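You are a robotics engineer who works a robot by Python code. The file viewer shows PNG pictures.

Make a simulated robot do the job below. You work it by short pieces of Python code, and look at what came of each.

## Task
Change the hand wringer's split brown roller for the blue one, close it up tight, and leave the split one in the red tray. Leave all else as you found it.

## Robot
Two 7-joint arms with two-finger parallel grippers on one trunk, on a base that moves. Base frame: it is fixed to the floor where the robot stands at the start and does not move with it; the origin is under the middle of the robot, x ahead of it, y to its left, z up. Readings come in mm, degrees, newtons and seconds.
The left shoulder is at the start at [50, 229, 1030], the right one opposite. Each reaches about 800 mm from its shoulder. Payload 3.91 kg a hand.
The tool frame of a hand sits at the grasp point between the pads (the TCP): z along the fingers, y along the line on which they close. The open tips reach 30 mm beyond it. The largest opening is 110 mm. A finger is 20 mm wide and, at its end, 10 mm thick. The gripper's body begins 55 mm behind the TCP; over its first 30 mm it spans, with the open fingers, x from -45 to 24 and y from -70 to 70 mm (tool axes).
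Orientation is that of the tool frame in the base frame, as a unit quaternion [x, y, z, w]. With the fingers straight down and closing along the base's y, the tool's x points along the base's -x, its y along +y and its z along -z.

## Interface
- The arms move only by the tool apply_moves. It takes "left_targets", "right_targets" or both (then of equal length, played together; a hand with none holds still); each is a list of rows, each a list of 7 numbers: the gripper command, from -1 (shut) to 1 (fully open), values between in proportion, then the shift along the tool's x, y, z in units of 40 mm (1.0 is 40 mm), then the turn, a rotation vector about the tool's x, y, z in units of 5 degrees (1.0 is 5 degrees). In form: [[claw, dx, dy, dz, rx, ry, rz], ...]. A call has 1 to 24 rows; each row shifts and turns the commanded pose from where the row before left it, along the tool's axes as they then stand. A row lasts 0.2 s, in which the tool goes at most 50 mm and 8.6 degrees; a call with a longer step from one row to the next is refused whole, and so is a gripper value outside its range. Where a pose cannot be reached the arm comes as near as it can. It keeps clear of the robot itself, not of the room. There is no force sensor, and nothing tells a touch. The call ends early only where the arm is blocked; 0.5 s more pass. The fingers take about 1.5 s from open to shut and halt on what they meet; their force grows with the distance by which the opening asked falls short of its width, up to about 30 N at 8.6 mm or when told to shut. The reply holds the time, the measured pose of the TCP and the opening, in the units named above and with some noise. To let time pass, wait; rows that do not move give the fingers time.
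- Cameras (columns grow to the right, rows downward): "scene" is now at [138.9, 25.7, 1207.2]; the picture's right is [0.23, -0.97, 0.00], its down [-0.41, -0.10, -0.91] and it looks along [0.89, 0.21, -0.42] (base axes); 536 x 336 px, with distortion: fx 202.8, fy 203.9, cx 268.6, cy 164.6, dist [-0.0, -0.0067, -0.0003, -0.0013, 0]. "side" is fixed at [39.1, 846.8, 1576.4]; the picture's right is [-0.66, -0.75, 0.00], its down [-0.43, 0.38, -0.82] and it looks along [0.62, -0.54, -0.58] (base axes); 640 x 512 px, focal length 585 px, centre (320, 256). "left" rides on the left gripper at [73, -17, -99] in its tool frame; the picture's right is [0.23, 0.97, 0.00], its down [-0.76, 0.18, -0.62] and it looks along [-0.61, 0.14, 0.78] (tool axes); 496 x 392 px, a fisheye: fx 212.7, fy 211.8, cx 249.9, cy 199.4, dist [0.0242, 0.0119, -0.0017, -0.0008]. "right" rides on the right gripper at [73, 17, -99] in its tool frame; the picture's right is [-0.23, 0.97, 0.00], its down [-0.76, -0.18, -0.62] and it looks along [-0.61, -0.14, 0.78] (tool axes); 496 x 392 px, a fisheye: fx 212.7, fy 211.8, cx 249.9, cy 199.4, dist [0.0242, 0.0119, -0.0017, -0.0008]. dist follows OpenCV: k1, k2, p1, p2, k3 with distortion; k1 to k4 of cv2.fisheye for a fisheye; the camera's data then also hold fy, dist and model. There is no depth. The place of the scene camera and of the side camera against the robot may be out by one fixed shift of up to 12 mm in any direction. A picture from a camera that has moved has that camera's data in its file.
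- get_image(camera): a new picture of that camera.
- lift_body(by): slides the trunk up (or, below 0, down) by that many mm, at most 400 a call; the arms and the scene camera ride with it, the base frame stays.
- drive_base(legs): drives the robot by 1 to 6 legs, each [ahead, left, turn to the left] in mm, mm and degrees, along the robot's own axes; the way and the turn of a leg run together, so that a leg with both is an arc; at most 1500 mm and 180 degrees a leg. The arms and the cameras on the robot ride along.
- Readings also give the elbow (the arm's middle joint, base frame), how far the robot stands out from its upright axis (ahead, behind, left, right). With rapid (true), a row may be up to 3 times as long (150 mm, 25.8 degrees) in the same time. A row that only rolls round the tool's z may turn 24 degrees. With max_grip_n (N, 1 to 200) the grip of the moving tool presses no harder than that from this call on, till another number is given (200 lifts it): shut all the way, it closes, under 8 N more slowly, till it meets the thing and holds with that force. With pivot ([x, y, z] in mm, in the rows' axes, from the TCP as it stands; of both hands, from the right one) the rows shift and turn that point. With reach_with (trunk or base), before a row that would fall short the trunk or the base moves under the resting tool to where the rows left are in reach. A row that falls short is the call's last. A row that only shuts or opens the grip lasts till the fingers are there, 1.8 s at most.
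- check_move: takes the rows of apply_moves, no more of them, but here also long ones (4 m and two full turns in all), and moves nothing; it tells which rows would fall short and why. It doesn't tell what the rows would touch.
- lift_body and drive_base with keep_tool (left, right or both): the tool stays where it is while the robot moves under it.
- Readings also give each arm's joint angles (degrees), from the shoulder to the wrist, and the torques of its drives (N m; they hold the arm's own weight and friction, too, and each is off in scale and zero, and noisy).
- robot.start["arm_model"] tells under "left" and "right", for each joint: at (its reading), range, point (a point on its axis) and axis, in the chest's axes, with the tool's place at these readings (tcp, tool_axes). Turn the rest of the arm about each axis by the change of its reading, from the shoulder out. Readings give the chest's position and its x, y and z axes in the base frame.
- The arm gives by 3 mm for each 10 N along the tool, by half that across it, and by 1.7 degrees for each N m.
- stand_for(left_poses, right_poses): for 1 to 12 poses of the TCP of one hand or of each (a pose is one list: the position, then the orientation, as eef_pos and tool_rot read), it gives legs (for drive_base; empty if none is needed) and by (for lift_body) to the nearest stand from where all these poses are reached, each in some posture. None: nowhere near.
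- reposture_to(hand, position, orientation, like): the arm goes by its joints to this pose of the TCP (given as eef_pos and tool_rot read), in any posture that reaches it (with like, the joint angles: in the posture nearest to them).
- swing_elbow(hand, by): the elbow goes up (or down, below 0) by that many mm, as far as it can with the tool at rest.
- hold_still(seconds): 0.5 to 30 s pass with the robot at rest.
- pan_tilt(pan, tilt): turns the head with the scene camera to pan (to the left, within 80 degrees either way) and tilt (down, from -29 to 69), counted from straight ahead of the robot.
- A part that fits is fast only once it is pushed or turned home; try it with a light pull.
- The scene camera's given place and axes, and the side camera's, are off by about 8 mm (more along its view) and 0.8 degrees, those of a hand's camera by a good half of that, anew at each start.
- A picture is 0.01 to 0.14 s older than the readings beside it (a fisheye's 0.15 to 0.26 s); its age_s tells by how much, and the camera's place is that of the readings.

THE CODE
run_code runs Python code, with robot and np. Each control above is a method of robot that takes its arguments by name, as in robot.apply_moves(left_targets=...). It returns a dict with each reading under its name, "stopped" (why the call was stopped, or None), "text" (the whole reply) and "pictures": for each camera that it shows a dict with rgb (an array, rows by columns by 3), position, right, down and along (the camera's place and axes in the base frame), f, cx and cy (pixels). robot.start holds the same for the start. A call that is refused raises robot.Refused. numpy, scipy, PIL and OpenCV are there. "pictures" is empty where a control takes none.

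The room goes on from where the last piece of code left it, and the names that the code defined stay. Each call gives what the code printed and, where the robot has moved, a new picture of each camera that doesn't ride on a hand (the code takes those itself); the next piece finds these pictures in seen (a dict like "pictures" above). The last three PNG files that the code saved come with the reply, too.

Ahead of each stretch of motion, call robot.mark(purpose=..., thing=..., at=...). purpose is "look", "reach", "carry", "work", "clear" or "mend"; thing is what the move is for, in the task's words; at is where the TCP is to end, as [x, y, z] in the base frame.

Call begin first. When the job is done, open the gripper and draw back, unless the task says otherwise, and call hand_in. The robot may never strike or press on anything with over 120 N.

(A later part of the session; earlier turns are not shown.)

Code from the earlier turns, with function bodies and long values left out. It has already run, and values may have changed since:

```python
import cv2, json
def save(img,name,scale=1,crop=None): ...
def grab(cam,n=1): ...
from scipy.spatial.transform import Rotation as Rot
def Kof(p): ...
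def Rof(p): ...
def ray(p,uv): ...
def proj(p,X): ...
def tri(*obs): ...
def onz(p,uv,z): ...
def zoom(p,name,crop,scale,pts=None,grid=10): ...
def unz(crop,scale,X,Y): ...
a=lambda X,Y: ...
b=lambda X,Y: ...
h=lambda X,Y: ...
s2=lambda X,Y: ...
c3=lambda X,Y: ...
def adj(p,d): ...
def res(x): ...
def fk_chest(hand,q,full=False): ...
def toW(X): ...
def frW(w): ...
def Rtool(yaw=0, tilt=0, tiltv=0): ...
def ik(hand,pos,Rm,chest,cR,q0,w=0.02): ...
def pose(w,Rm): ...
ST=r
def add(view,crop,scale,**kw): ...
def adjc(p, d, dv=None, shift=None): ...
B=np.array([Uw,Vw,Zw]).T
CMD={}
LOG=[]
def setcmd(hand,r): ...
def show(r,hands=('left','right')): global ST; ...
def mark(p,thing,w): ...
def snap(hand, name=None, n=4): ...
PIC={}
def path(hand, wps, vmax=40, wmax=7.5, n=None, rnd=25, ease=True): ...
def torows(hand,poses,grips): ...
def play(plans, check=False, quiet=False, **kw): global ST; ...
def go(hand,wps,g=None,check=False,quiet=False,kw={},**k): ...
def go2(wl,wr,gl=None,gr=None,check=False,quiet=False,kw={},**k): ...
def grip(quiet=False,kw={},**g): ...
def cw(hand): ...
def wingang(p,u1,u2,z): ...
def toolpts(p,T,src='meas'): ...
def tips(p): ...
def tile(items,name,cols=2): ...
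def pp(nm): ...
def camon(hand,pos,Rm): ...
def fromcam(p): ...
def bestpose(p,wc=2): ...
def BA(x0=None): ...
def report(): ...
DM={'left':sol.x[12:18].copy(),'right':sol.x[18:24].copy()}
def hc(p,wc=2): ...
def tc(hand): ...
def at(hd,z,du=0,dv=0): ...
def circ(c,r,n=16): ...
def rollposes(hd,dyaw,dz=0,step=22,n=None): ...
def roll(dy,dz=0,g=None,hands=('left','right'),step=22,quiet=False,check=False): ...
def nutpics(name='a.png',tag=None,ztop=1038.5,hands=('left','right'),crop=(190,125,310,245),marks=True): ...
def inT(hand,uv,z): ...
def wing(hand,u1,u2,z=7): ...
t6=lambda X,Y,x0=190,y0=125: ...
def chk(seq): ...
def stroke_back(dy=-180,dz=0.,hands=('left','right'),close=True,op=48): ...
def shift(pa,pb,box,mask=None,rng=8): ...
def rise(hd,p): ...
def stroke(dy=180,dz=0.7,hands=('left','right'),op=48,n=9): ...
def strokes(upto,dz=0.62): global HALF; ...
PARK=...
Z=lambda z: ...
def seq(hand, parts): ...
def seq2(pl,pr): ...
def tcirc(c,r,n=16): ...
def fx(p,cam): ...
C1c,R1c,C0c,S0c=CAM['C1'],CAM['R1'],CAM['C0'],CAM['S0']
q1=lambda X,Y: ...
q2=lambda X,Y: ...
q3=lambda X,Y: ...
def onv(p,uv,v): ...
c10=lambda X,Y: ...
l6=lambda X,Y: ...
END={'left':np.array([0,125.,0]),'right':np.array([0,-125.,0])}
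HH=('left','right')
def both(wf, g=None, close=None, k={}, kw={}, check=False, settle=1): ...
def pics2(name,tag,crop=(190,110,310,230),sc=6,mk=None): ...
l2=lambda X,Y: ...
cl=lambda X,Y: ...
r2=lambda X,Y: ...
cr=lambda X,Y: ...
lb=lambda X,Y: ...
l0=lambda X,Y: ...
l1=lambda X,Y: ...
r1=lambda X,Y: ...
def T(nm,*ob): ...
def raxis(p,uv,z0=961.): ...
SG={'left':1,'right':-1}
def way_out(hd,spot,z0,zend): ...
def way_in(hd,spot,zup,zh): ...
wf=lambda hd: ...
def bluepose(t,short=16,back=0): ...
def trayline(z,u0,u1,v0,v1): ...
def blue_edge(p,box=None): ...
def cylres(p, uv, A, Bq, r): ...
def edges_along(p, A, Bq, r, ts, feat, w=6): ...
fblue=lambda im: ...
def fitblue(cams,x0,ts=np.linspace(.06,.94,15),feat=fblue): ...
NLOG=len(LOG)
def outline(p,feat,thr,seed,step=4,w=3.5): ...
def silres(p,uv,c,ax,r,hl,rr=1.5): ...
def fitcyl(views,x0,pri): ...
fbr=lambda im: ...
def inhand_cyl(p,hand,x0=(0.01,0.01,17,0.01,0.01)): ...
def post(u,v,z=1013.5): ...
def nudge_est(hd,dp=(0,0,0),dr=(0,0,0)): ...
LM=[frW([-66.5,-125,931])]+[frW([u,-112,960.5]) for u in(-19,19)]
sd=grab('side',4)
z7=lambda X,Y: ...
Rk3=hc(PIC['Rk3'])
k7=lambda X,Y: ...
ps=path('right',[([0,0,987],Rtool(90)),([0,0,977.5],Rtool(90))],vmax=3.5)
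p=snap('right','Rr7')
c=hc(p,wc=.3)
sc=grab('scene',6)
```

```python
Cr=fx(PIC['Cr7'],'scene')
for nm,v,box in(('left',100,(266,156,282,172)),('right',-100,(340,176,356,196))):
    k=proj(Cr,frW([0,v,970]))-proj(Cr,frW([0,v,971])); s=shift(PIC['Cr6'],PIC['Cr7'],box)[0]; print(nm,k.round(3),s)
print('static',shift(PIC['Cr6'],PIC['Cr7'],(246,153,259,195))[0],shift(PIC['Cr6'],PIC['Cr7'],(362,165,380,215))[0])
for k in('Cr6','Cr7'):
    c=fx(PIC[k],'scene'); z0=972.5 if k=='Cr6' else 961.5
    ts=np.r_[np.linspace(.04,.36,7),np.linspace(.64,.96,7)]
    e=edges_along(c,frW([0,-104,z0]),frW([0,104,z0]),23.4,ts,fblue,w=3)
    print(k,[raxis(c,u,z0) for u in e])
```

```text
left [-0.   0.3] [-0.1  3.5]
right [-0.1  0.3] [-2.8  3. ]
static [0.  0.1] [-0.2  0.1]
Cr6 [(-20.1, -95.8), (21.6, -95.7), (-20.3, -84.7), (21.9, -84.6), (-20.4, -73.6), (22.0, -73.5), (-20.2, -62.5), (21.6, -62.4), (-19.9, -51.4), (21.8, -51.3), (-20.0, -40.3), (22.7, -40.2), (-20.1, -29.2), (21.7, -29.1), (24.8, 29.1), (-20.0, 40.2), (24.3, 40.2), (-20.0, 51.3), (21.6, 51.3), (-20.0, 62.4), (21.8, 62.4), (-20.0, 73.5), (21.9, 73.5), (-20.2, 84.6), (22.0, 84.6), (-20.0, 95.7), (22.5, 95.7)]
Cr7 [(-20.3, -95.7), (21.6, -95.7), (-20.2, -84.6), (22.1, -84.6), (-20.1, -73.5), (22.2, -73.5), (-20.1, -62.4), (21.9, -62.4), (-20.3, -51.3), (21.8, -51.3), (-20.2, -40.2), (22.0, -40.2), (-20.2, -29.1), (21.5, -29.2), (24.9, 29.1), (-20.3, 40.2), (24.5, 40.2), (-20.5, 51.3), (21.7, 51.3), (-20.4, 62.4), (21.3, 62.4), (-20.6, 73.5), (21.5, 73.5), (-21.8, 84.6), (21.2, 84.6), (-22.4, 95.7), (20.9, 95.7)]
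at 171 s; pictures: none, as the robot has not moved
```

```python
k7l=lambda X,Y:unz((200,115),7.2,X%720,Y)
def blockpose(c,pts_,z):
    # pts_: (model u, model v, pixel)
    M=np.array([[a_,b_] for a_,b_,_ in pts_]); Wp=np.array([toW(onz(c,u,z))[:2] for _,_,u in pts_])
    m0,w0=M.mean(0),Wp.mean(0); A=M-m0; Bq=Wp-w0
    th=np.arctan2((A[:,0]*Bq[:,1]-A[:,1]*Bq[:,0]).sum(),(A*Bq).sum()); R2=np.array([[np.cos(th),-np.sin(th)],[np.sin(th),np.cos(th)]])
    print('centre',w0-R2@m0,'yaw',np.degrees(th).round(1),'res',np.round(Bq-A@R2.T,1).ravel()); return w0-R2@m0,np.degrees(th)
blockpose(hc(PIC['Lk4']),[(-18.6,-12.7,k7l(253,209)),(-18.6,-6.5,k7l(324,215)),(-18.6,6.5,k7l(472,247)),(-18.6,12.7,k7l(540,258)),(18.6,6.5,k7l(381,580)),(18.6,12.7,k7l(437,590)),(18.6,-6.5,k7l(249,553))],826.2)
cR_,yR=blockpose(hc(PIC['Rk4']),[(-18.6,-12.7,k7l(917,318)),(-18.6,-6.5,k7l(975,305)),(-18.6,6.5,k7l(1106,262)),(-18.6,12.7,k7l(1168,248)),(18.6,-12.7,k7l(1050,618)),(18.6,-6.5,k7l(1099,602)),(18.6,6.5,k7l(1225,566))],826.2)
mark('clear','blue roller',[0,0,1090])
grip(right=62)
BK={'left':(np.array([-103,245.,0]),0.),'right':(np.array([cR_[0],cR_[1],0]),float(yR))}
orr=path('right',[([0,0,1050],Rtool(90)),([-15,-60,1110],Rtool(78)),([-60,-215,1095],Rtool(35)),(BK['right'][0]+Z(950),Rtool(yR)),(BK['right'][0]+Z(880),Rtool(yR))],rnd=35)
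ol=[CMD['left']]*(len(orr)-4)+path('left',[(BK['left'][0]+Z(880),Rtool(0))],n=4)
gr=[62]*4+[24]*(len(orr)-4)
r=play({'left':(ol,24),'right':(orr,gr)},check=True)
if 'every row' in r['text']:
    mark('reach','orange bearing blocks',BK['right'][0]+Z(855.7))
    play({'left':(ol,24),'right':(orr,gr)})
    pics2('a.png','k5',crop=(200,100,300,200),sc=7.2)
    sc=grab('scene',4); PIC['Ck5']=sc; zoom(sc,'b.png',(220,120,420,260),6)
```

```text
centre [-102.6  245.2] yaw 0.8 res [ 0.3 -0.1 -0.4 -0.2 -0.2  0.1 -0.5  0.   0.4  0.4  0.5  0.  -0.1 -0.3]
centre [ -83.7 -254.4] yaw 6.3 res [-0.9  0.2 -0.2 -0.2 -0.4  0.   0.1 -0.2  0.8 -0.1  0.5 -0.5  0.1  0.7]
right W [ -1.6  -0.5 976.3] err [-1.6 -0.5 -1.2] [-0.09 -0.08 -0.14] w 62.3 q [ 107   29 -112  105  101  -74    1] tq [14.51, -1.08, 7.09, -1.68, 0.24, -0.1, 0.04]
t 171.2 chest [-443.   -51.6 1172. ]
every row is in reach
left W [-102.5  244.6  882.9] err [ 0.5 -0.4  2.9] [ 0.12  0.11 -0.18] w 24.0 q [  89   43 -107  110  -97   74 -132] tq [13.67, -0.14, 6.68, 0.49, -0.07, -0.06, -0.01]
right W [ -84.  -253.8  880.1] err [-0.3  0.6  0.1] [ 0.    0.11 -0.2 ] w 23.5 q [ 104   84 -130  138   71  -72   70] tq [6.49, -1.9, 5.75, 1.4, 0.11, 0.09, -0.03]
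t 175.0 chest [-440.6  -51.5 1168.3]
at 175 s; pictures: scene, side, a.png, b.png
```

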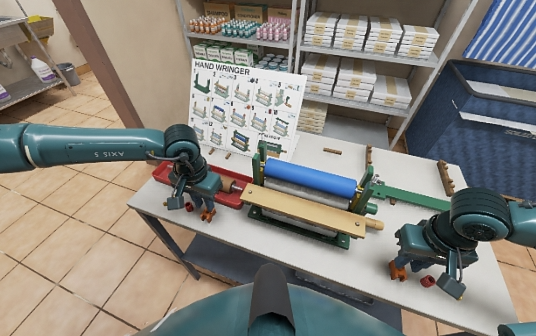

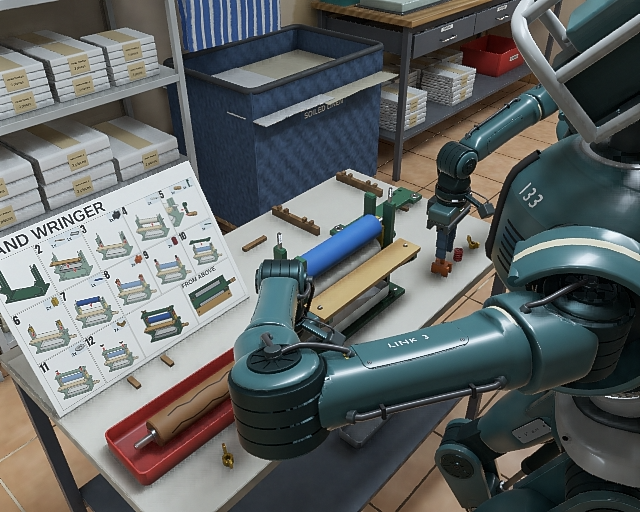

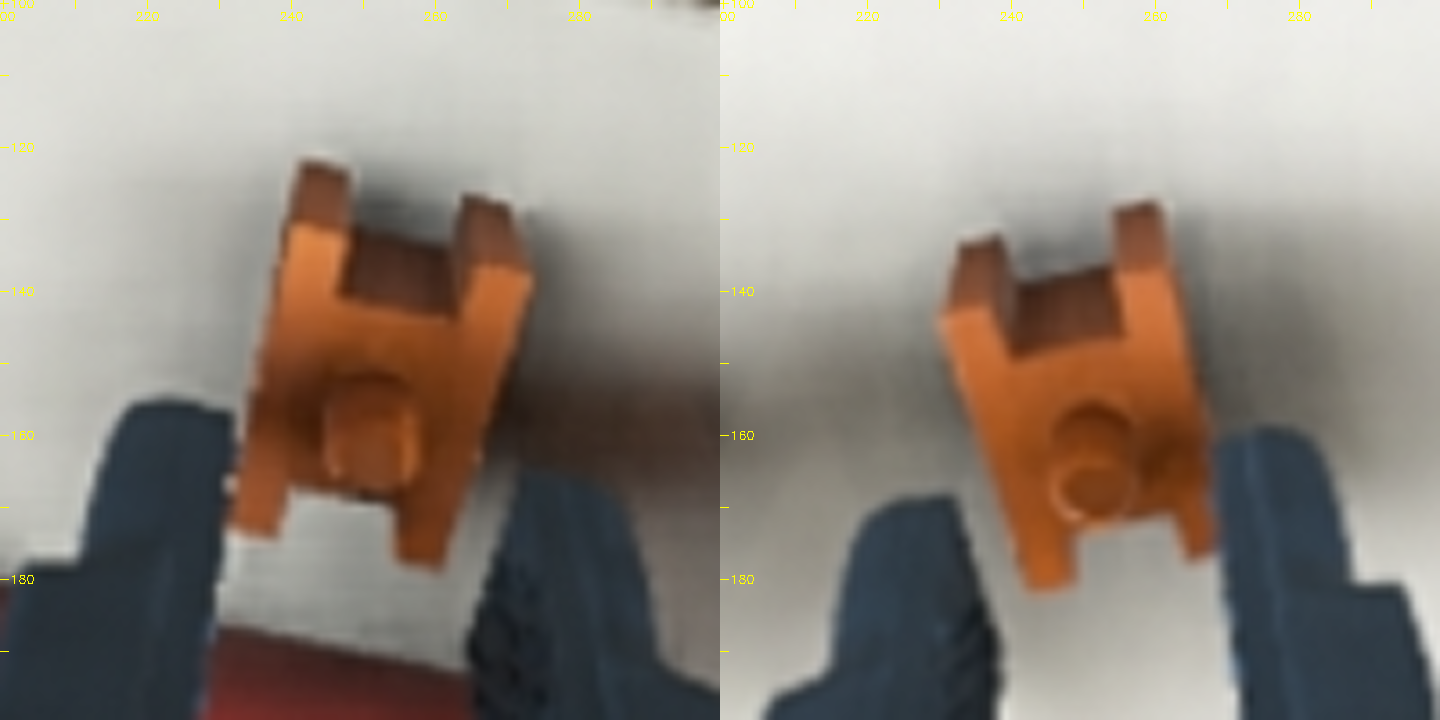

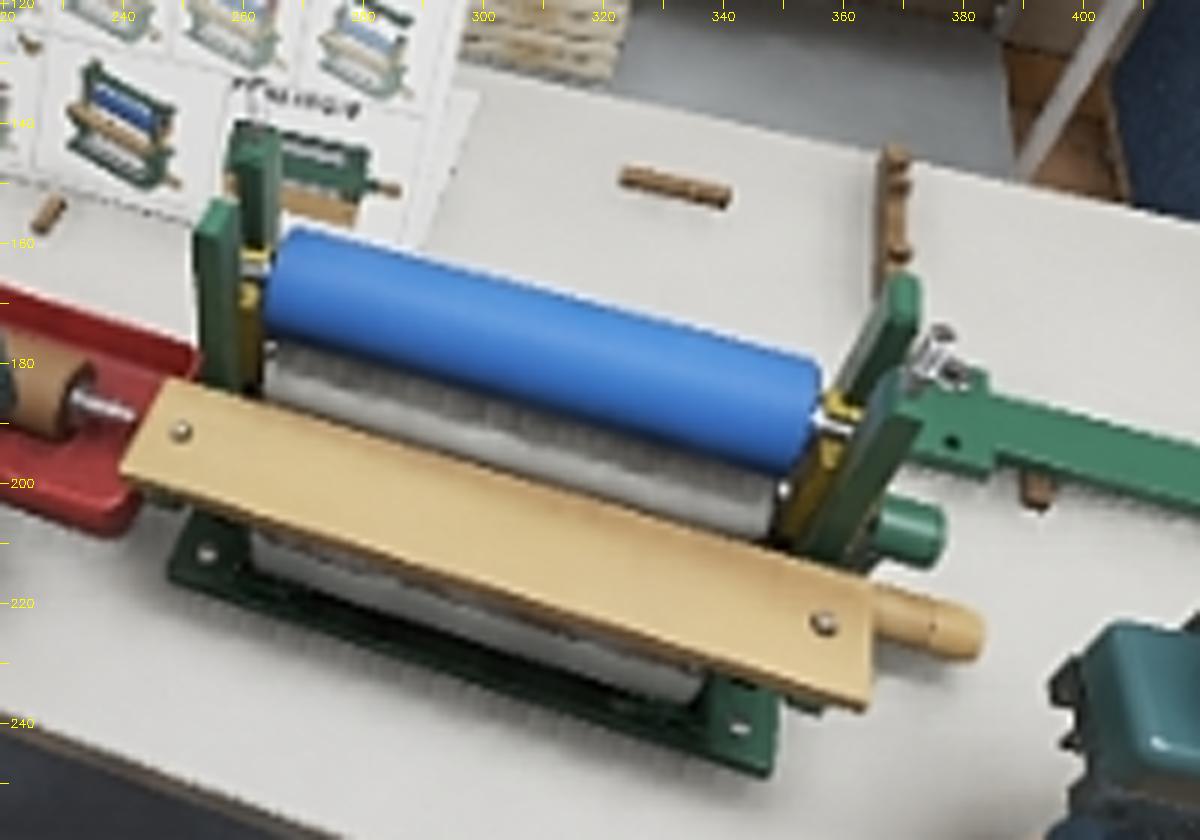

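```python
k5=lambda X,Y:unz((200,100),7.2,X%720,Y)
def cmdcam(p): return adjc(dict(camon(p['hand'],*p['cmd']),rgb=p['rgb']),DM[p['hand']])
PL=[(-18.6,-12.7,k5(288,222)),(-18.6,-6.5,k5(350,229)),(-18.6,6.5,k5(472,262)),(-18.6,12.7,k5(533,273)),(18.6,6.5,k5(393,563)),(18.6,12.7,k5(443,573)),(18.6,-6.5,k5(277,540)),(18.6,-12.7,k5(227,532))]
PR=[(-18.6,-12.7,k5(940,318)),(-18.6,-6.5,k5(992,307)),(-18.6,6.5,k5(1113,274)),(-18.6,12.7,k5(1171,266)),(18.6,-12.7,k5(1026,593)),(18.6,-6.5,k5(1077,586)),(18.6,6.5,k5(1187,563))]
for nm,P_ in(('Lk5',PL),('Rk5',PR)):
    print(nm,toW(PIC[nm]['meas'][0]),toW(fromcam(PIC[nm])[0]))
    blockpose(hc(PIC[nm],wc=.5),P_,826.2); blockpose(cmdcam(PIC[nm]),P_,826.2)
def errs(hd,n0):
    E=[(np.array(r[hd+'_eef_pos'])-c_[hd][0])@B for c_,r in LOG[n0:]]; return np.round(E,1)
print(errs('left',NLOG).T); print(errs('right',NLOG).T)
```

```text
Lk5 [-102.5  244.6  882.9] [-104.   244.2  883.1]
centre [-101.7  246.3] yaw 0.2 res [-0.5 -0.3 -1.1 -0.1 -0.3 -0.1 -0.6  0.2  0.7  0.4  0.8  0.2  0.4 -0.3  0.6  0.1]
centre [-102.6  246.4] yaw 0.4 res [-0.2 -0.  -0.8 -0.   0.  -0.2 -0.3 -0.   0.4  0.3  0.5 -0.1  0.2 -0.2  0.3  0.3]
Rk5 [ -84.  -253.8  880.1] [ -85.1 -252.6  878.8]
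centre [ -83.3 -254.3] yaw 7.2 res [-0.2 -0.1  0.  -0.4 -0.7  0.2 -0.2  0.3  0.1 -0.3  0.5 -0.2  0.3  0.4]
centre [ -82.3 -255.2] yaw 7.4 res [-0.2 -0.1 -0.  -0.4 -0.7  0.2 -0.2  0.3  0.1 -0.3  0.6 -0.2  0.4  0.5]
[[-1.  -1.  -0.4 -0.8 -0.7 -0.9 -1.1  0.5]
 [-0.4 -0.5 -0.8 -0.4 -0.4 -0.6 -0.5 -0.4]
 [ 1.5  1.4  1.3  1.2  1.3  1.4  1.3  2.9]]
[[-0.2 -0.4  0.2 -0.1 -2.   0.6 -1.6 -0.3]
 [ 0.6  0.   0.3 -1.4  1.2  0.6 -0.5  0.6]
 [-0.5 -0.4 -1.4 -3.1 -0.7  2.3 -1.2  0.1]]
at 175 s; pictures: none, as the robot has not moved
```

```python
nudge_est('left',(-0.6,-0.5,1.8)); nudge_est('right',(-0.5,0.5,-0.3))
BK={'left':(np.array([-102.3,245.8,0]),0.4),'right':(np.array([-83.3,-254.4,0]),7.2)}
both(lambda hd:[([(BK[hd][0]+Z(855.7),Rtool(BK[hd][1]))],dict(vmax=12))],24,close=0)
pics2('a.png','k6',crop=(200,115,300,215),sc=7.2)
for hd in HH: print(hd,shift(PIC[hd[0].upper()+'k3'],PIC[hd[0].upper()+'k6'],(236,140,272,158)))
wf=lambda hd:[([(BK[hd][0]+Z(960),Rtool(BK[hd][1]*.7)),([-10,SG[hd]*200,1112],Rtool(0)),(END[hd]+Z(1114),Rtool(0)),(END[hd]+Z(1095),Rtool(0))],dict(rnd=25,vmax=34))]
r=both(wf,0,check=True)
if 'every row' in r['text'] and all(7<ST[hd+'_width']<11 for hd in HH):
    mark('carry','orange bearing blocks',END['right']+Z(1013.5))
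    both(wf,0)
    pics2('b.png','k7',crop=(200,90,300,190),sc=7.2)
```

```text
left W [-102.   246.6  854.7] err [ 0.3  0.8 -1. ] [ 0.11 -0.01  0.1 ] w 8.4 q [  86   42 -108  107  -99   71 -132] tq [13.76, -0.27, 6.37, 0.91, -0.05, -0.01, 0.01]
right W [ -83.2 -252.9  855.4] err [ 0.1  1.5 -0.3] [-0.    0.11 -0.26] w 8.7 q [  92   83 -123  136   67  -69   70] tq [6.43, -1.02, 5.96, 1.45, 0.17, -0.02, -0.04]
t 176.9 chest [-442.4  -52.1 1169.8]
left (array([ 0.6, -1.1]), np.float32(17.124903))
right (array([-0.1, -2.2]), np.float32(56.22371))
every row is in reach
left W [   1.1  125.  1095.1] err [1.1 0.  0.1] [ 0.22 -0.13 -0.07] w 8.3 q [ 107   14  -92   82  -74   94 -132] tq [15.96, 0.49, 6.72, -1.68, -0.06, -0.04, 0.0]
right W [  -0.2 -123.5 1094.7] err [-0.2  1.5 -0.3] [0.13 0.22 0.05] w 8.7 q [115  54 -98 115 109 -95  80] tq [10.92, -2.71, 7.31, -2.28, 0.11, 0.12, -0.01]
t 180.0 chest [-442.4  -52.1 1170.3]
at 180 s; pictures: scene, side, a.png, b.png
```

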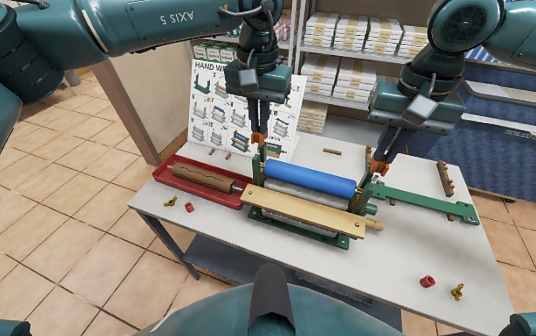

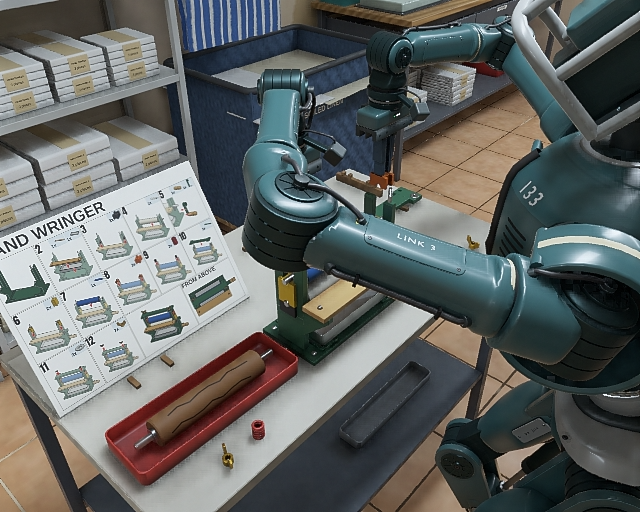

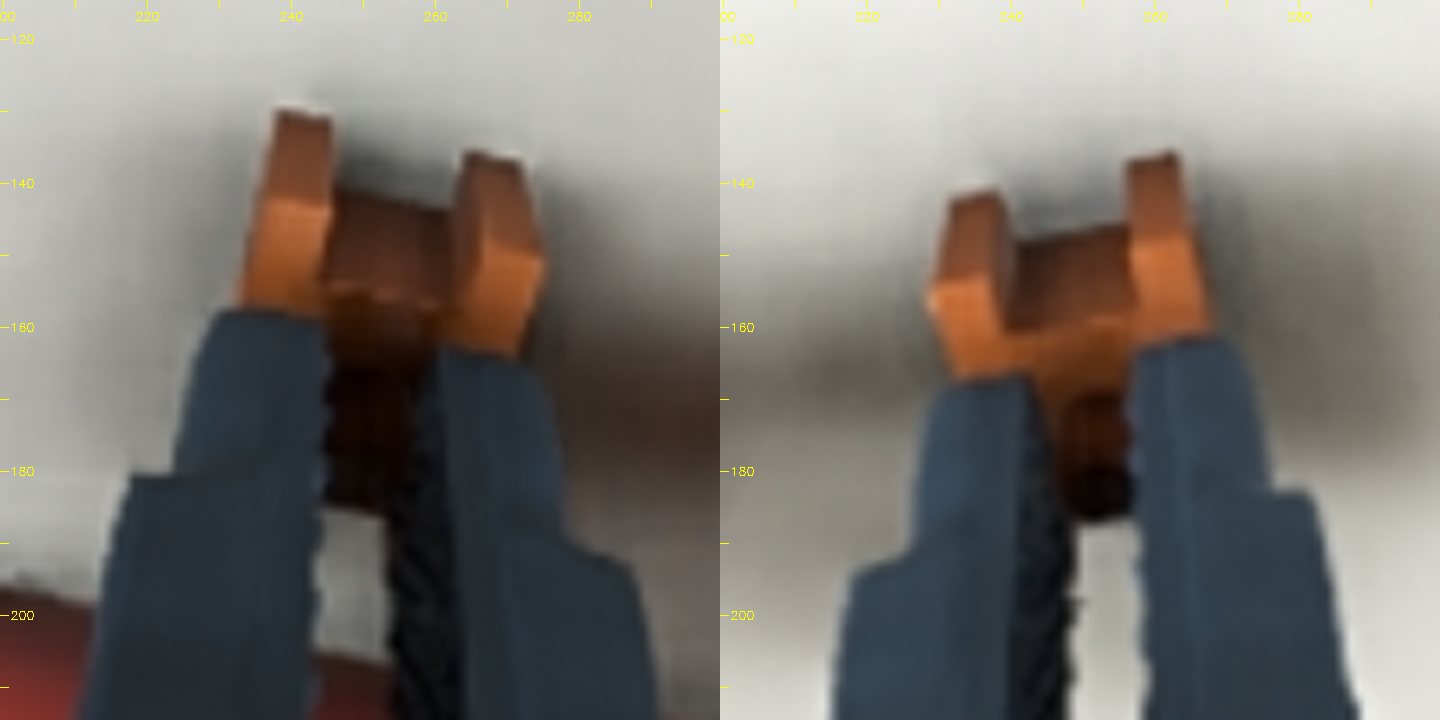

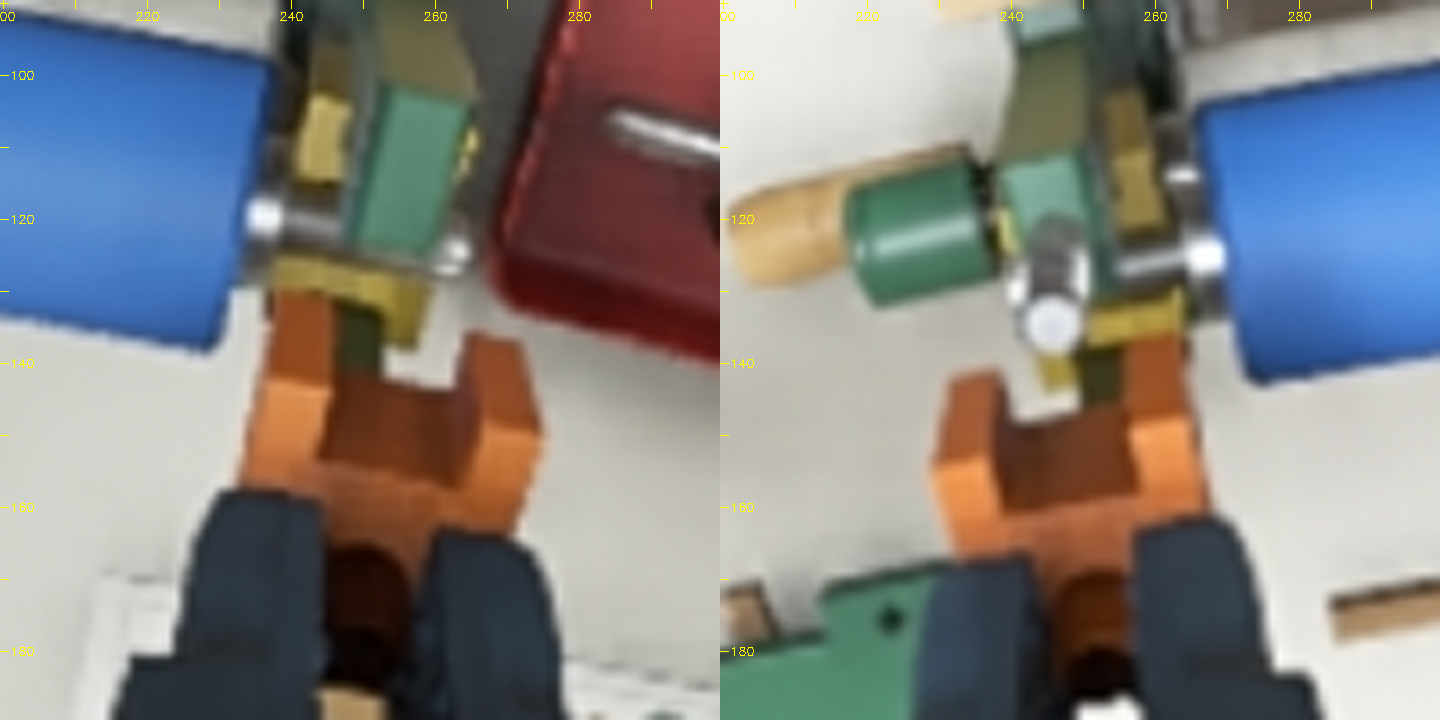

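```python
nudge_est('right',(0,0.6,0))
both(lambda hd:[([(END[hd]+Z(1070),Rtool(0))],dict(vmax=9))],0)
def shiftn(pa,pb,box,rng=6):
    # shift by normalised gradient images (indifferent to lighting)
    def G(p):
        im=cv2.GaussianBlur(p['rgb'].astype(np.float32),(0,0),.7); gx=cv2.Sobel(im,cv2.CV_32F,1,0); gy=cv2.Sobel(im,cv2.CV_32F,0,1); return np.sqrt(np.sqrt((gx**2+gy**2).sum(2)))
    A,Bq=G(pa),G(pb); x0,y0,x1,y1=box; yy,xx=np.mgrid[y0:y1,x0:x1].astype(np.float32); T=A[y0:y1,x0:x1]; T=(T-T.mean())/T.std()
    def f(i,j):
        I=cv2.remap(Bq,xx+np.float32(i),yy+np.float32(j),cv2.INTER_CUBIC); return ((I-I.mean())/I.std()*T).mean()
    b_=max((f(i,j),i,j) for i in range(-rng,rng+1) for j in range(-rng,rng+1))
    g=max((f(b_[1]+i,b_[2]+j),b_[1]+i,b_[2]+j) for i in np.arange(-.75,.8,.125) for j in np.arange(-.75,.8,.125)); return np.array(g[1:]),round(float(g[0]),2)
pics2('a.png','k8',crop=(200,100,300,200),sc=7.2)
tile([(PIC['Lk3'],(200,100,300,200),7.2,None),(PIC['Rk3'],(200,100,300,200),7.2,None)],'b.png')
BOXP={'left':(246,106,268,134),'right':(236,114,254,140)}; BOXB={'left':(233,138,277,157),'right':(227,144,270,160)}
for hd in HH:
    k=hd[0].upper(); print(hd,'post',shiftn(PIC[k+'k3'],PIC[k+'k8'],BOXP[hd]),'block',shiftn(PIC[k+'k3'],PIC[k+'k8'],BOXB[hd]),toW(fromcam(PIC[k+'k8'])[0]),toW(fromcam(PIC[k+'k3'])[0]))
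```

```text
left W [   0.2  125.7 1069.4] err [ 0.2  0.7 -0.6] [ 0.22 -0.13 -0.07] w 8.3 q [ 104   15  -94   83  -76   92 -131] tq [16.17, 0.34, 6.81, -1.41, -0.07, -0.05, -0.01]
right W [  -0.2 -125.1 1069.4] err [-0.2 -0.1 -0.6] [0.13 0.22 0.05] w 8.7 q [112  55 -99 117 106 -92  81] tq [11.14, -2.83, 7.25, -1.79, 0.13, 0.06, 0.07]
t 181.3 chest [-442.3  -52.1 1170.3]
left post (array([ 0.8, -1.5]), 0.92) block (array([ 0.6, -0.5]), 0.93) [   0.3  124.7 1070.2] [  -2.   125.2 1069.7]
right post (array([ 0.6, -1.8]), 0.84) block (array([-0.2, -2. ]), 0.87) [  -2.2 -125.9 1068.9] [  -0.1 -124.7 1067.3]
at 181 s; pictures: scene, side, a.png, b.png
```

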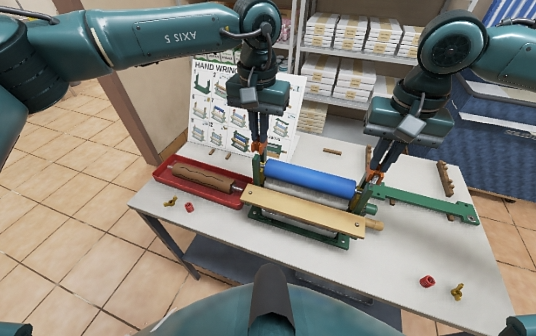

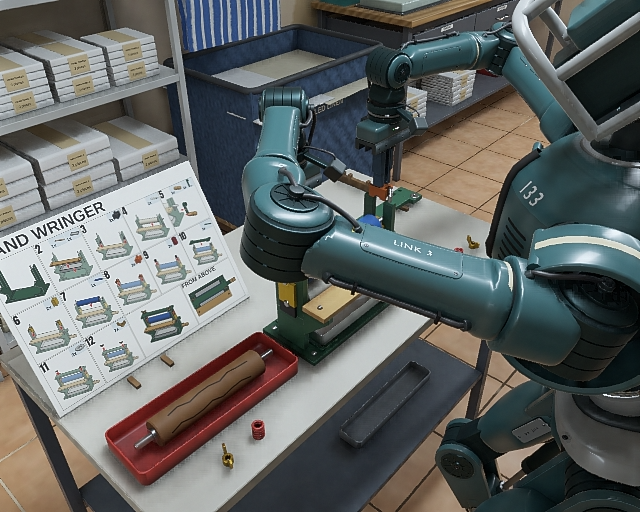

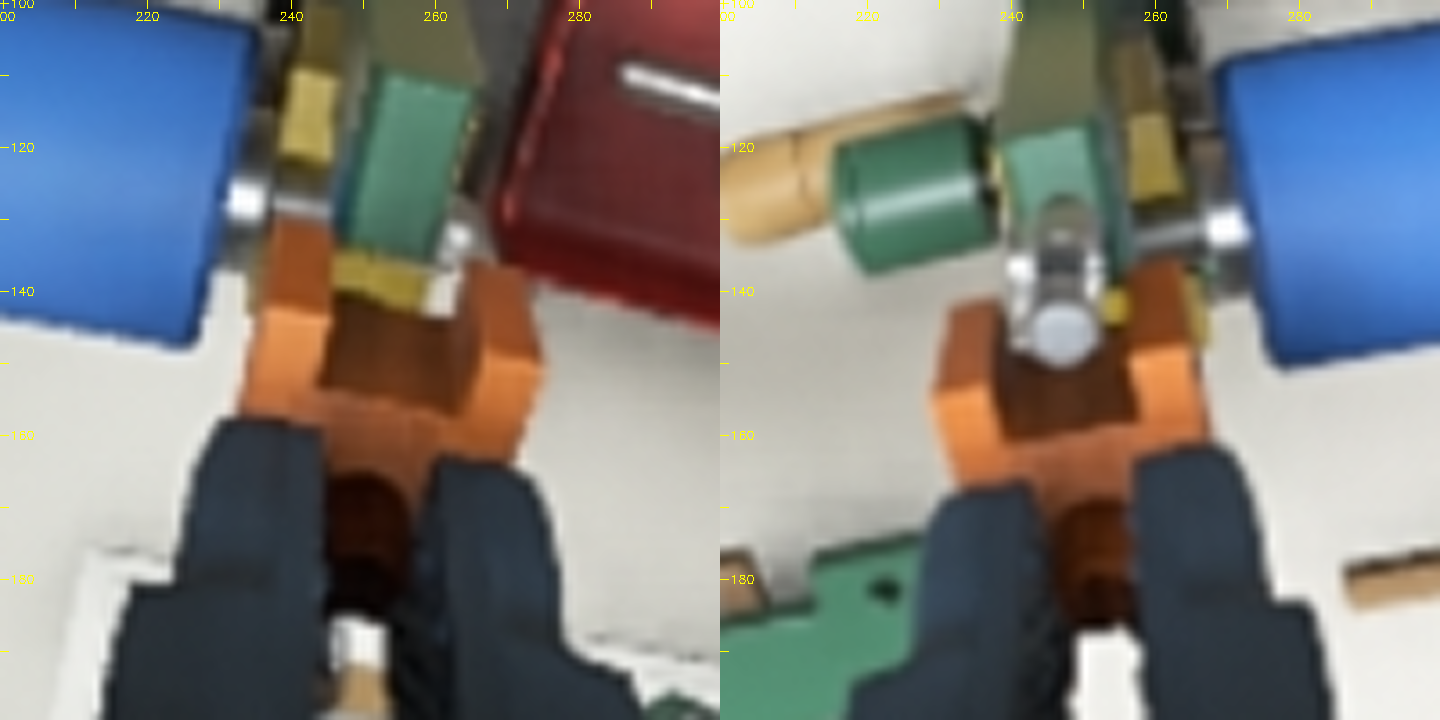

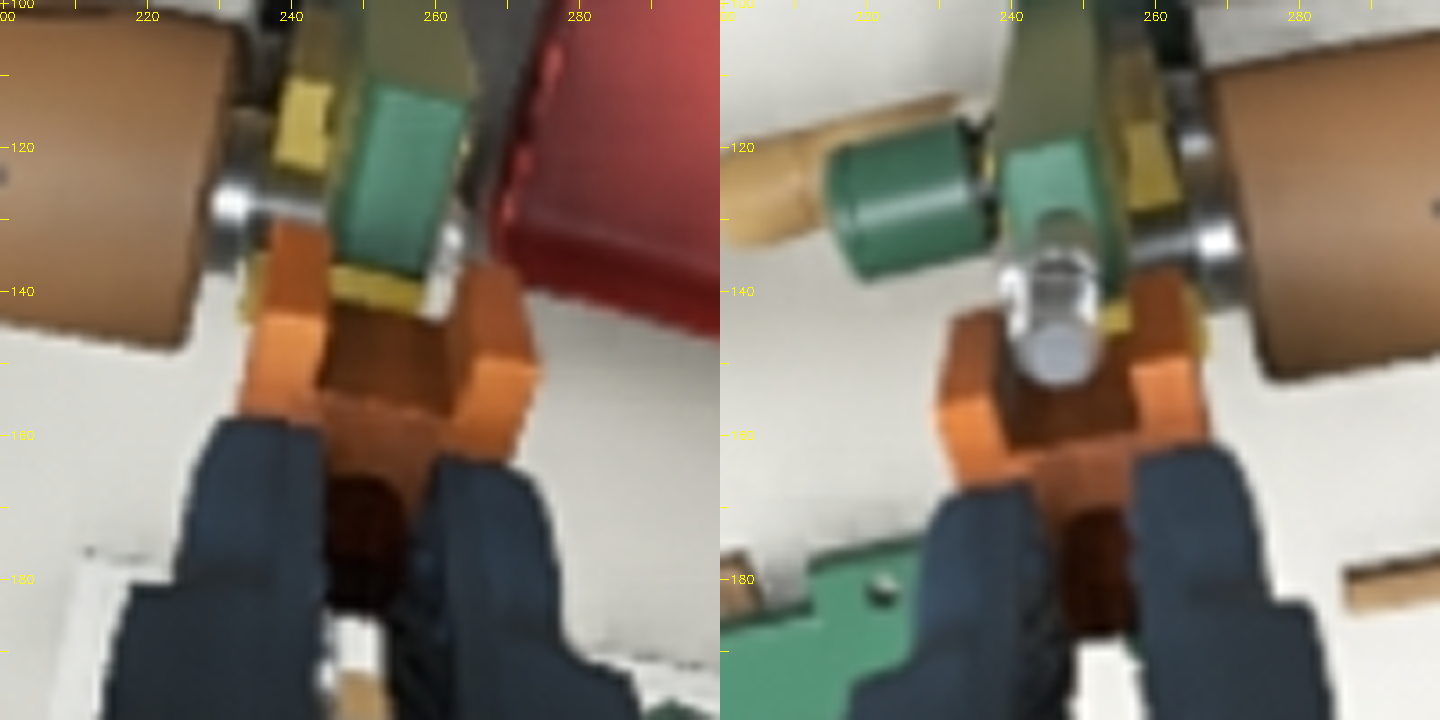

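```python
OFF={'left':np.array([-0.4,0.4,0]),'right':np.array([0,0.4,0])}
both(lambda hd:[([(END[hd]+OFF[hd]+Z(1068.5),Rtool(0)),(END[hd]+OFF[hd]+Z(1058),Rtool(0))],dict(vmax=4))],0)
pics2('a.png','k9',crop=(200,100,300,200),sc=7.2)
for hd in HH:
    k=hd[0].upper(); print(hd,'block',shiftn(PIC[k+'k8'],PIC[k+'k9'],BOXB[hd]),toW(fromcam(PIC[k+'k9'])[0]))
```

```text
left W [   0.1  126.1 1058. ] err [0.5 0.7 0. ] [-0.01 -0.23  0.05] w 8.3 q [ 104   16  -95   84  -77   90 -131] tq [15.53, 0.72, 5.98, -1.85, -0.19, 0.33, -0.04]
right W [  -0.4 -125.3 1056.1] err [-0.4 -0.7 -1.9] [-0.23  0.01 -0.18] w 8.7 q [ 111   55 -100  118  104  -91   81] tq [11.88, -1.91, 6.7, -2.3, 0.09, -0.26, 0.04]
t 182.8 chest [-441.7  -51.7 1172.2]
left block (array([0.1, 0.1]), 0.83) [  -0.4  125.1 1057.8]
right block (array([0. , 0.4]), 0.54) [  -2.4 -124.1 1056.9]
at 183 s; pictures: scene, side, a.png
```

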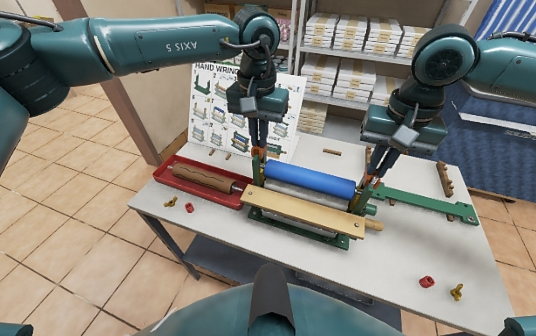

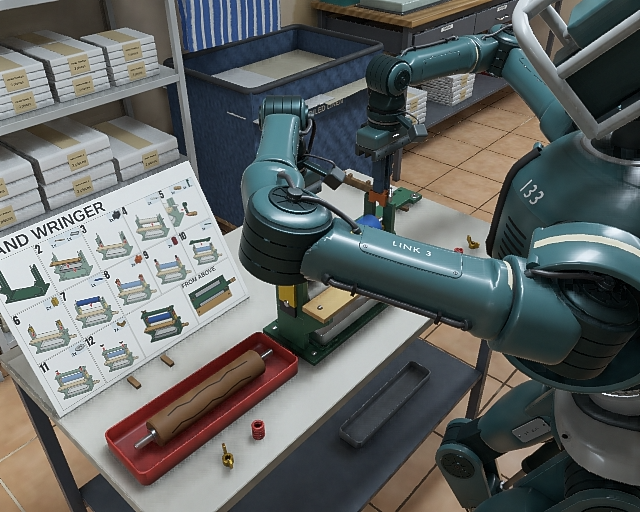

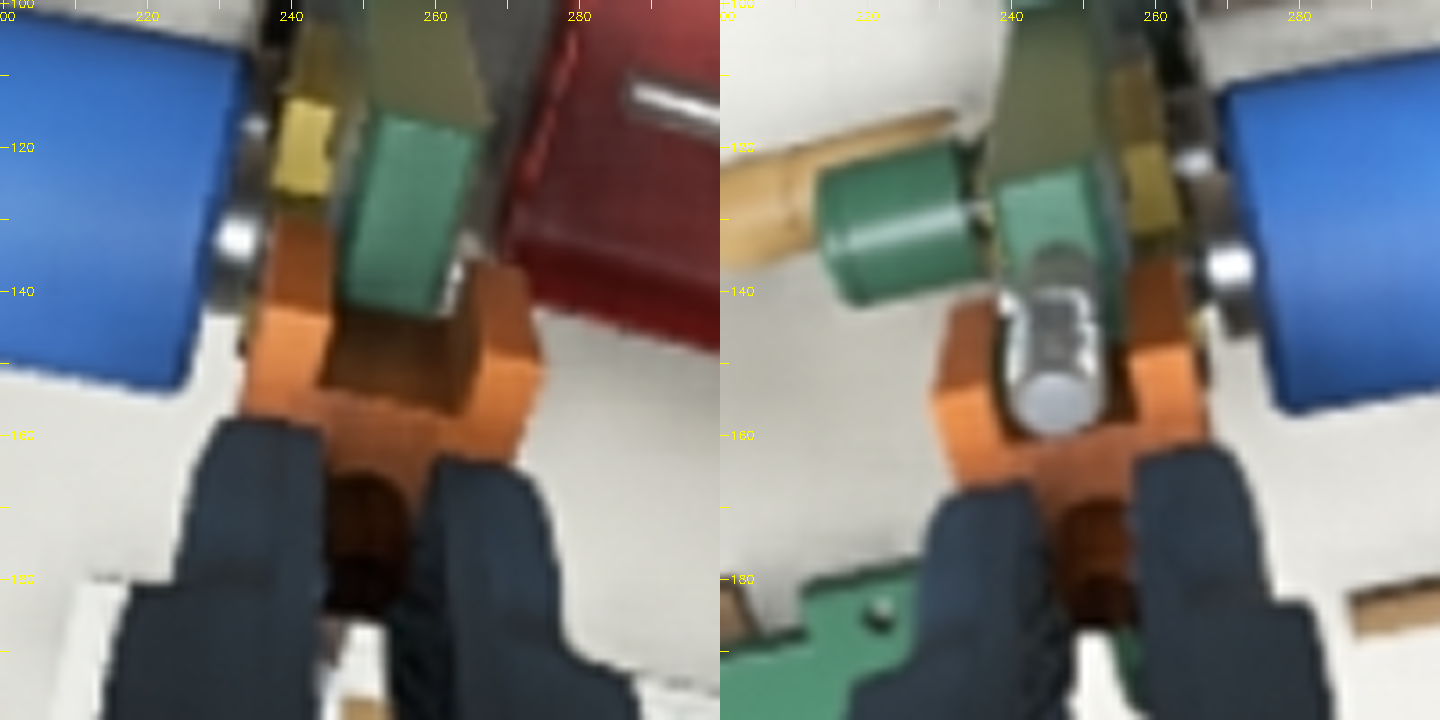

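```python
both(lambda hd:[([(END[hd]+OFF[hd]+Z(1026),Rtool(0))],dict(vmax=10,ease=False)),([(END[hd]+OFF[hd]+Z(1012),Rtool(0))],dict(vmax=4,ease=False))],0)
pics2('a.png','k10',crop=(200,115,300,215),sc=7.2)
tile([(PIC['Lk1'],(200,115,300,215),7.2,None),(PIC['Rk1'],(200,115,300,215),7.2,None)],'b.png')
for hd in HH:
    k=hd[0].upper(); print(hd,toW(fromcam(PIC[k+'k10'])[0]))
```

```text
left W [   1.4  125.9 1013.6] err [1.8 0.5 1.6] [ 0.09 -0.35 -0.07] w 8.4 q [ 100   16  -97   86  -80   86 -130] tq [14.9, 0.48, 5.96, -0.75, -0.14, 0.24, -0.02]
right W [   0. -126. 1014.] err [ 0.  -1.4  2. ] [-0.34  0.02 -0.07] w 8.7 q [ 105   55 -102  119   98  -87   82] tq [10.53, -1.24, 6.96, -1.13, 0.11, -0.02, -0.04]
t 184.6 chest [-442.   -51.6 1172.3]
left [  -0.9  124.6 1013. ]
right [  -0.6 -125.5 1012.2]
at 185 s; pictures: scene, side, a.png, b.png
```

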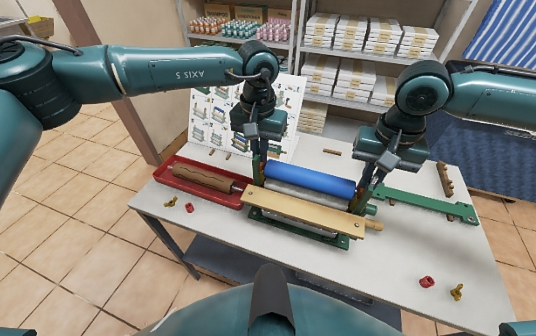

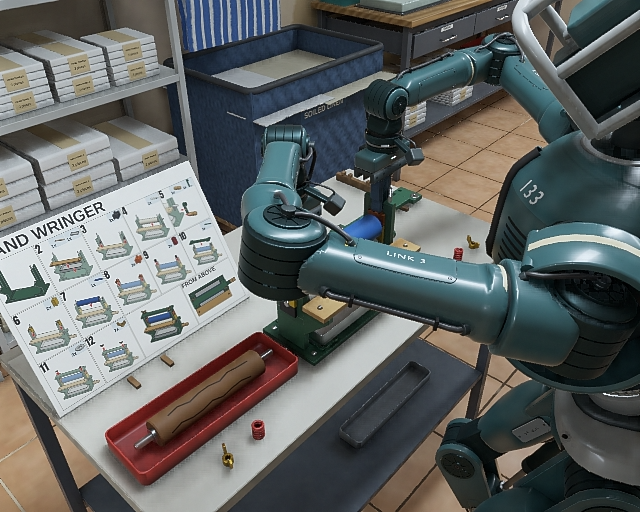

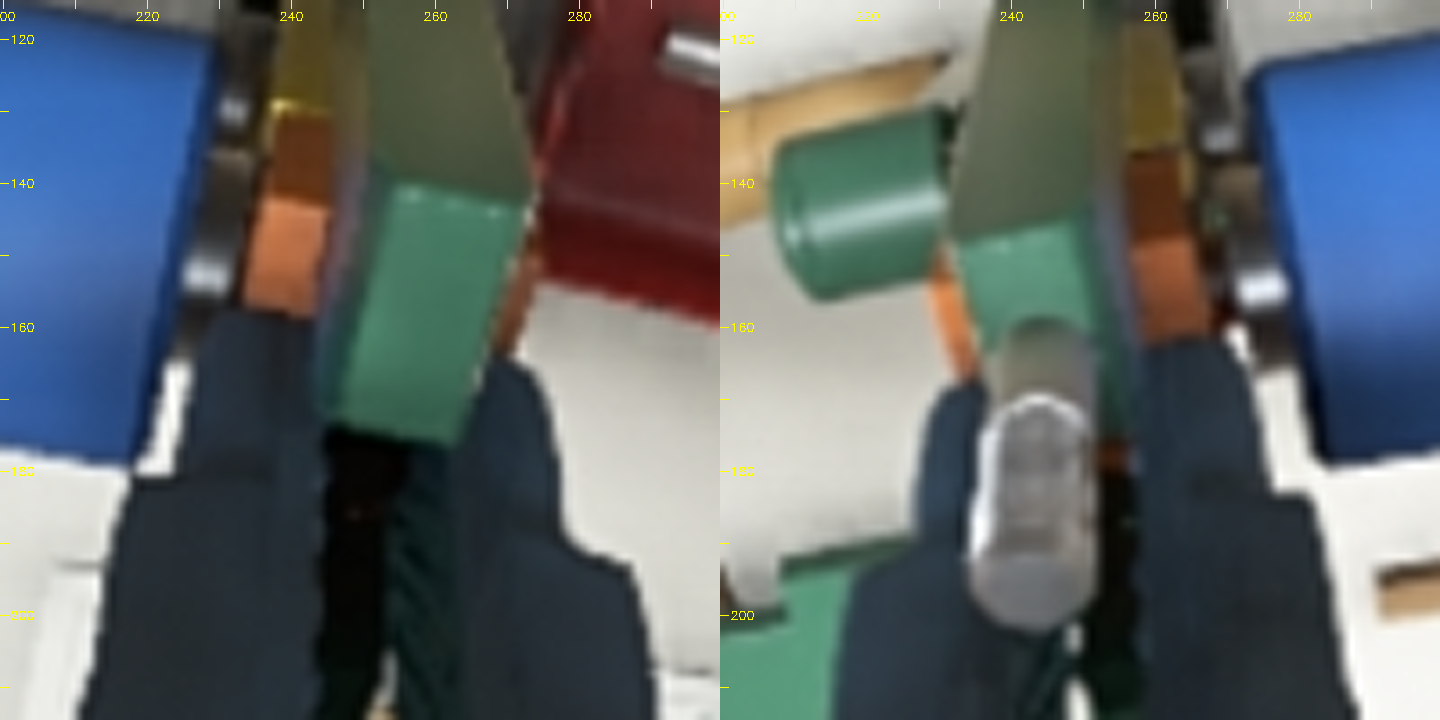

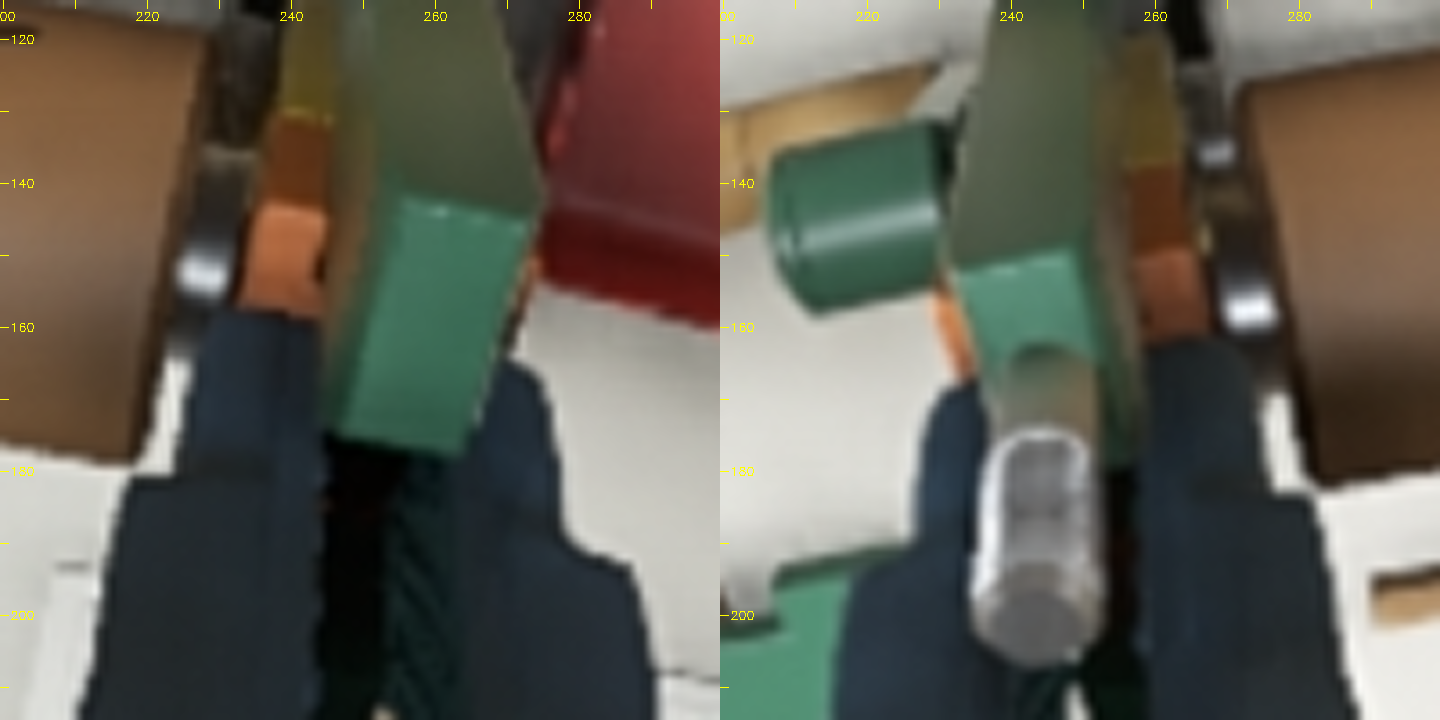

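```python
mark('clear','orange bearing blocks',END['right']+Z(1080))
grip(left=24,right=24)
wf=lambda hd:[([(END[hd]+Z(1078),Rtool(0)),([-10,SG[hd]*195,1080],Rtool(0)),(PARK[hd]['spring']+Z(930),Rtool(0)),(PARK[hd]['spring']+Z(868),Rtool(0))],dict(rnd=30))]
r=both(wf,36,check=True)
if 'every row' in r['text']:
    mark('reach','springs',PARK['right']['spring']+Z(841.7))
    both(wf,[24]*3+[36])
    pics2('a.png','s4',crop=(200,110,300,210),sc=7.2,mk=lambda hd:circ(PARK[hd]['spring']+Z(831.7),10))
    sd=grab('side',6); PIC['Ss4']=sd; tile([(sd,(262,225,322,325),9,None),(S0c,(262,225,322,325),9,None),(sd,(352,180,412,260),9,None),(S0c,(352,180,412,260),9,None)],'b.png')
```

```text
left W [   0.8  125.6 1011.9] err [ 1.2  0.2 -0.1] [ 0.09 -0.35 -0.07] w 23.4 q [ 100   16  -98   86  -81   86 -130] tq [16.5, -0.05, 6.82, -1.09, 0.04, 0.04, -0.01]
right W [   0.1 -125.3 1012.3] err [ 0.1 -0.7  0.3] [-0.23  0.01 -0.18] w 23.7 q [ 105   55 -102  119   98  -87   82] tq [11.38, -1.99, 7.37, -1.25, 0.2, 0.0, 0.0]
t 185.1 chest [-441.9  -51.6 1172.1]
every row is in reach
left W [-102.8  311.7  869.1] err [0.2 1.7 1.1] [ 0.09 -0.35 -0.07] w 35.7 q [  88   50 -108  104  -97   71 -144] tq [13.04, -0.09, 6.54, 0.83, -0.12, -0.1, 0.03]
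right W [ -86.3 -319.8  868.5] err [-1.3  0.2  0.5] [-0.12 -0.11 -0.07] w 35.7 q [  94  100 -121  136   69  -72   59] tq [4.0, -0.64, 6.16, 1.69, 0.23, -0.08, 0.0]
t 188.0 chest [-441.  -52. 1170.]
at 188 s; pictures: scene, side, a.png, b.png
```

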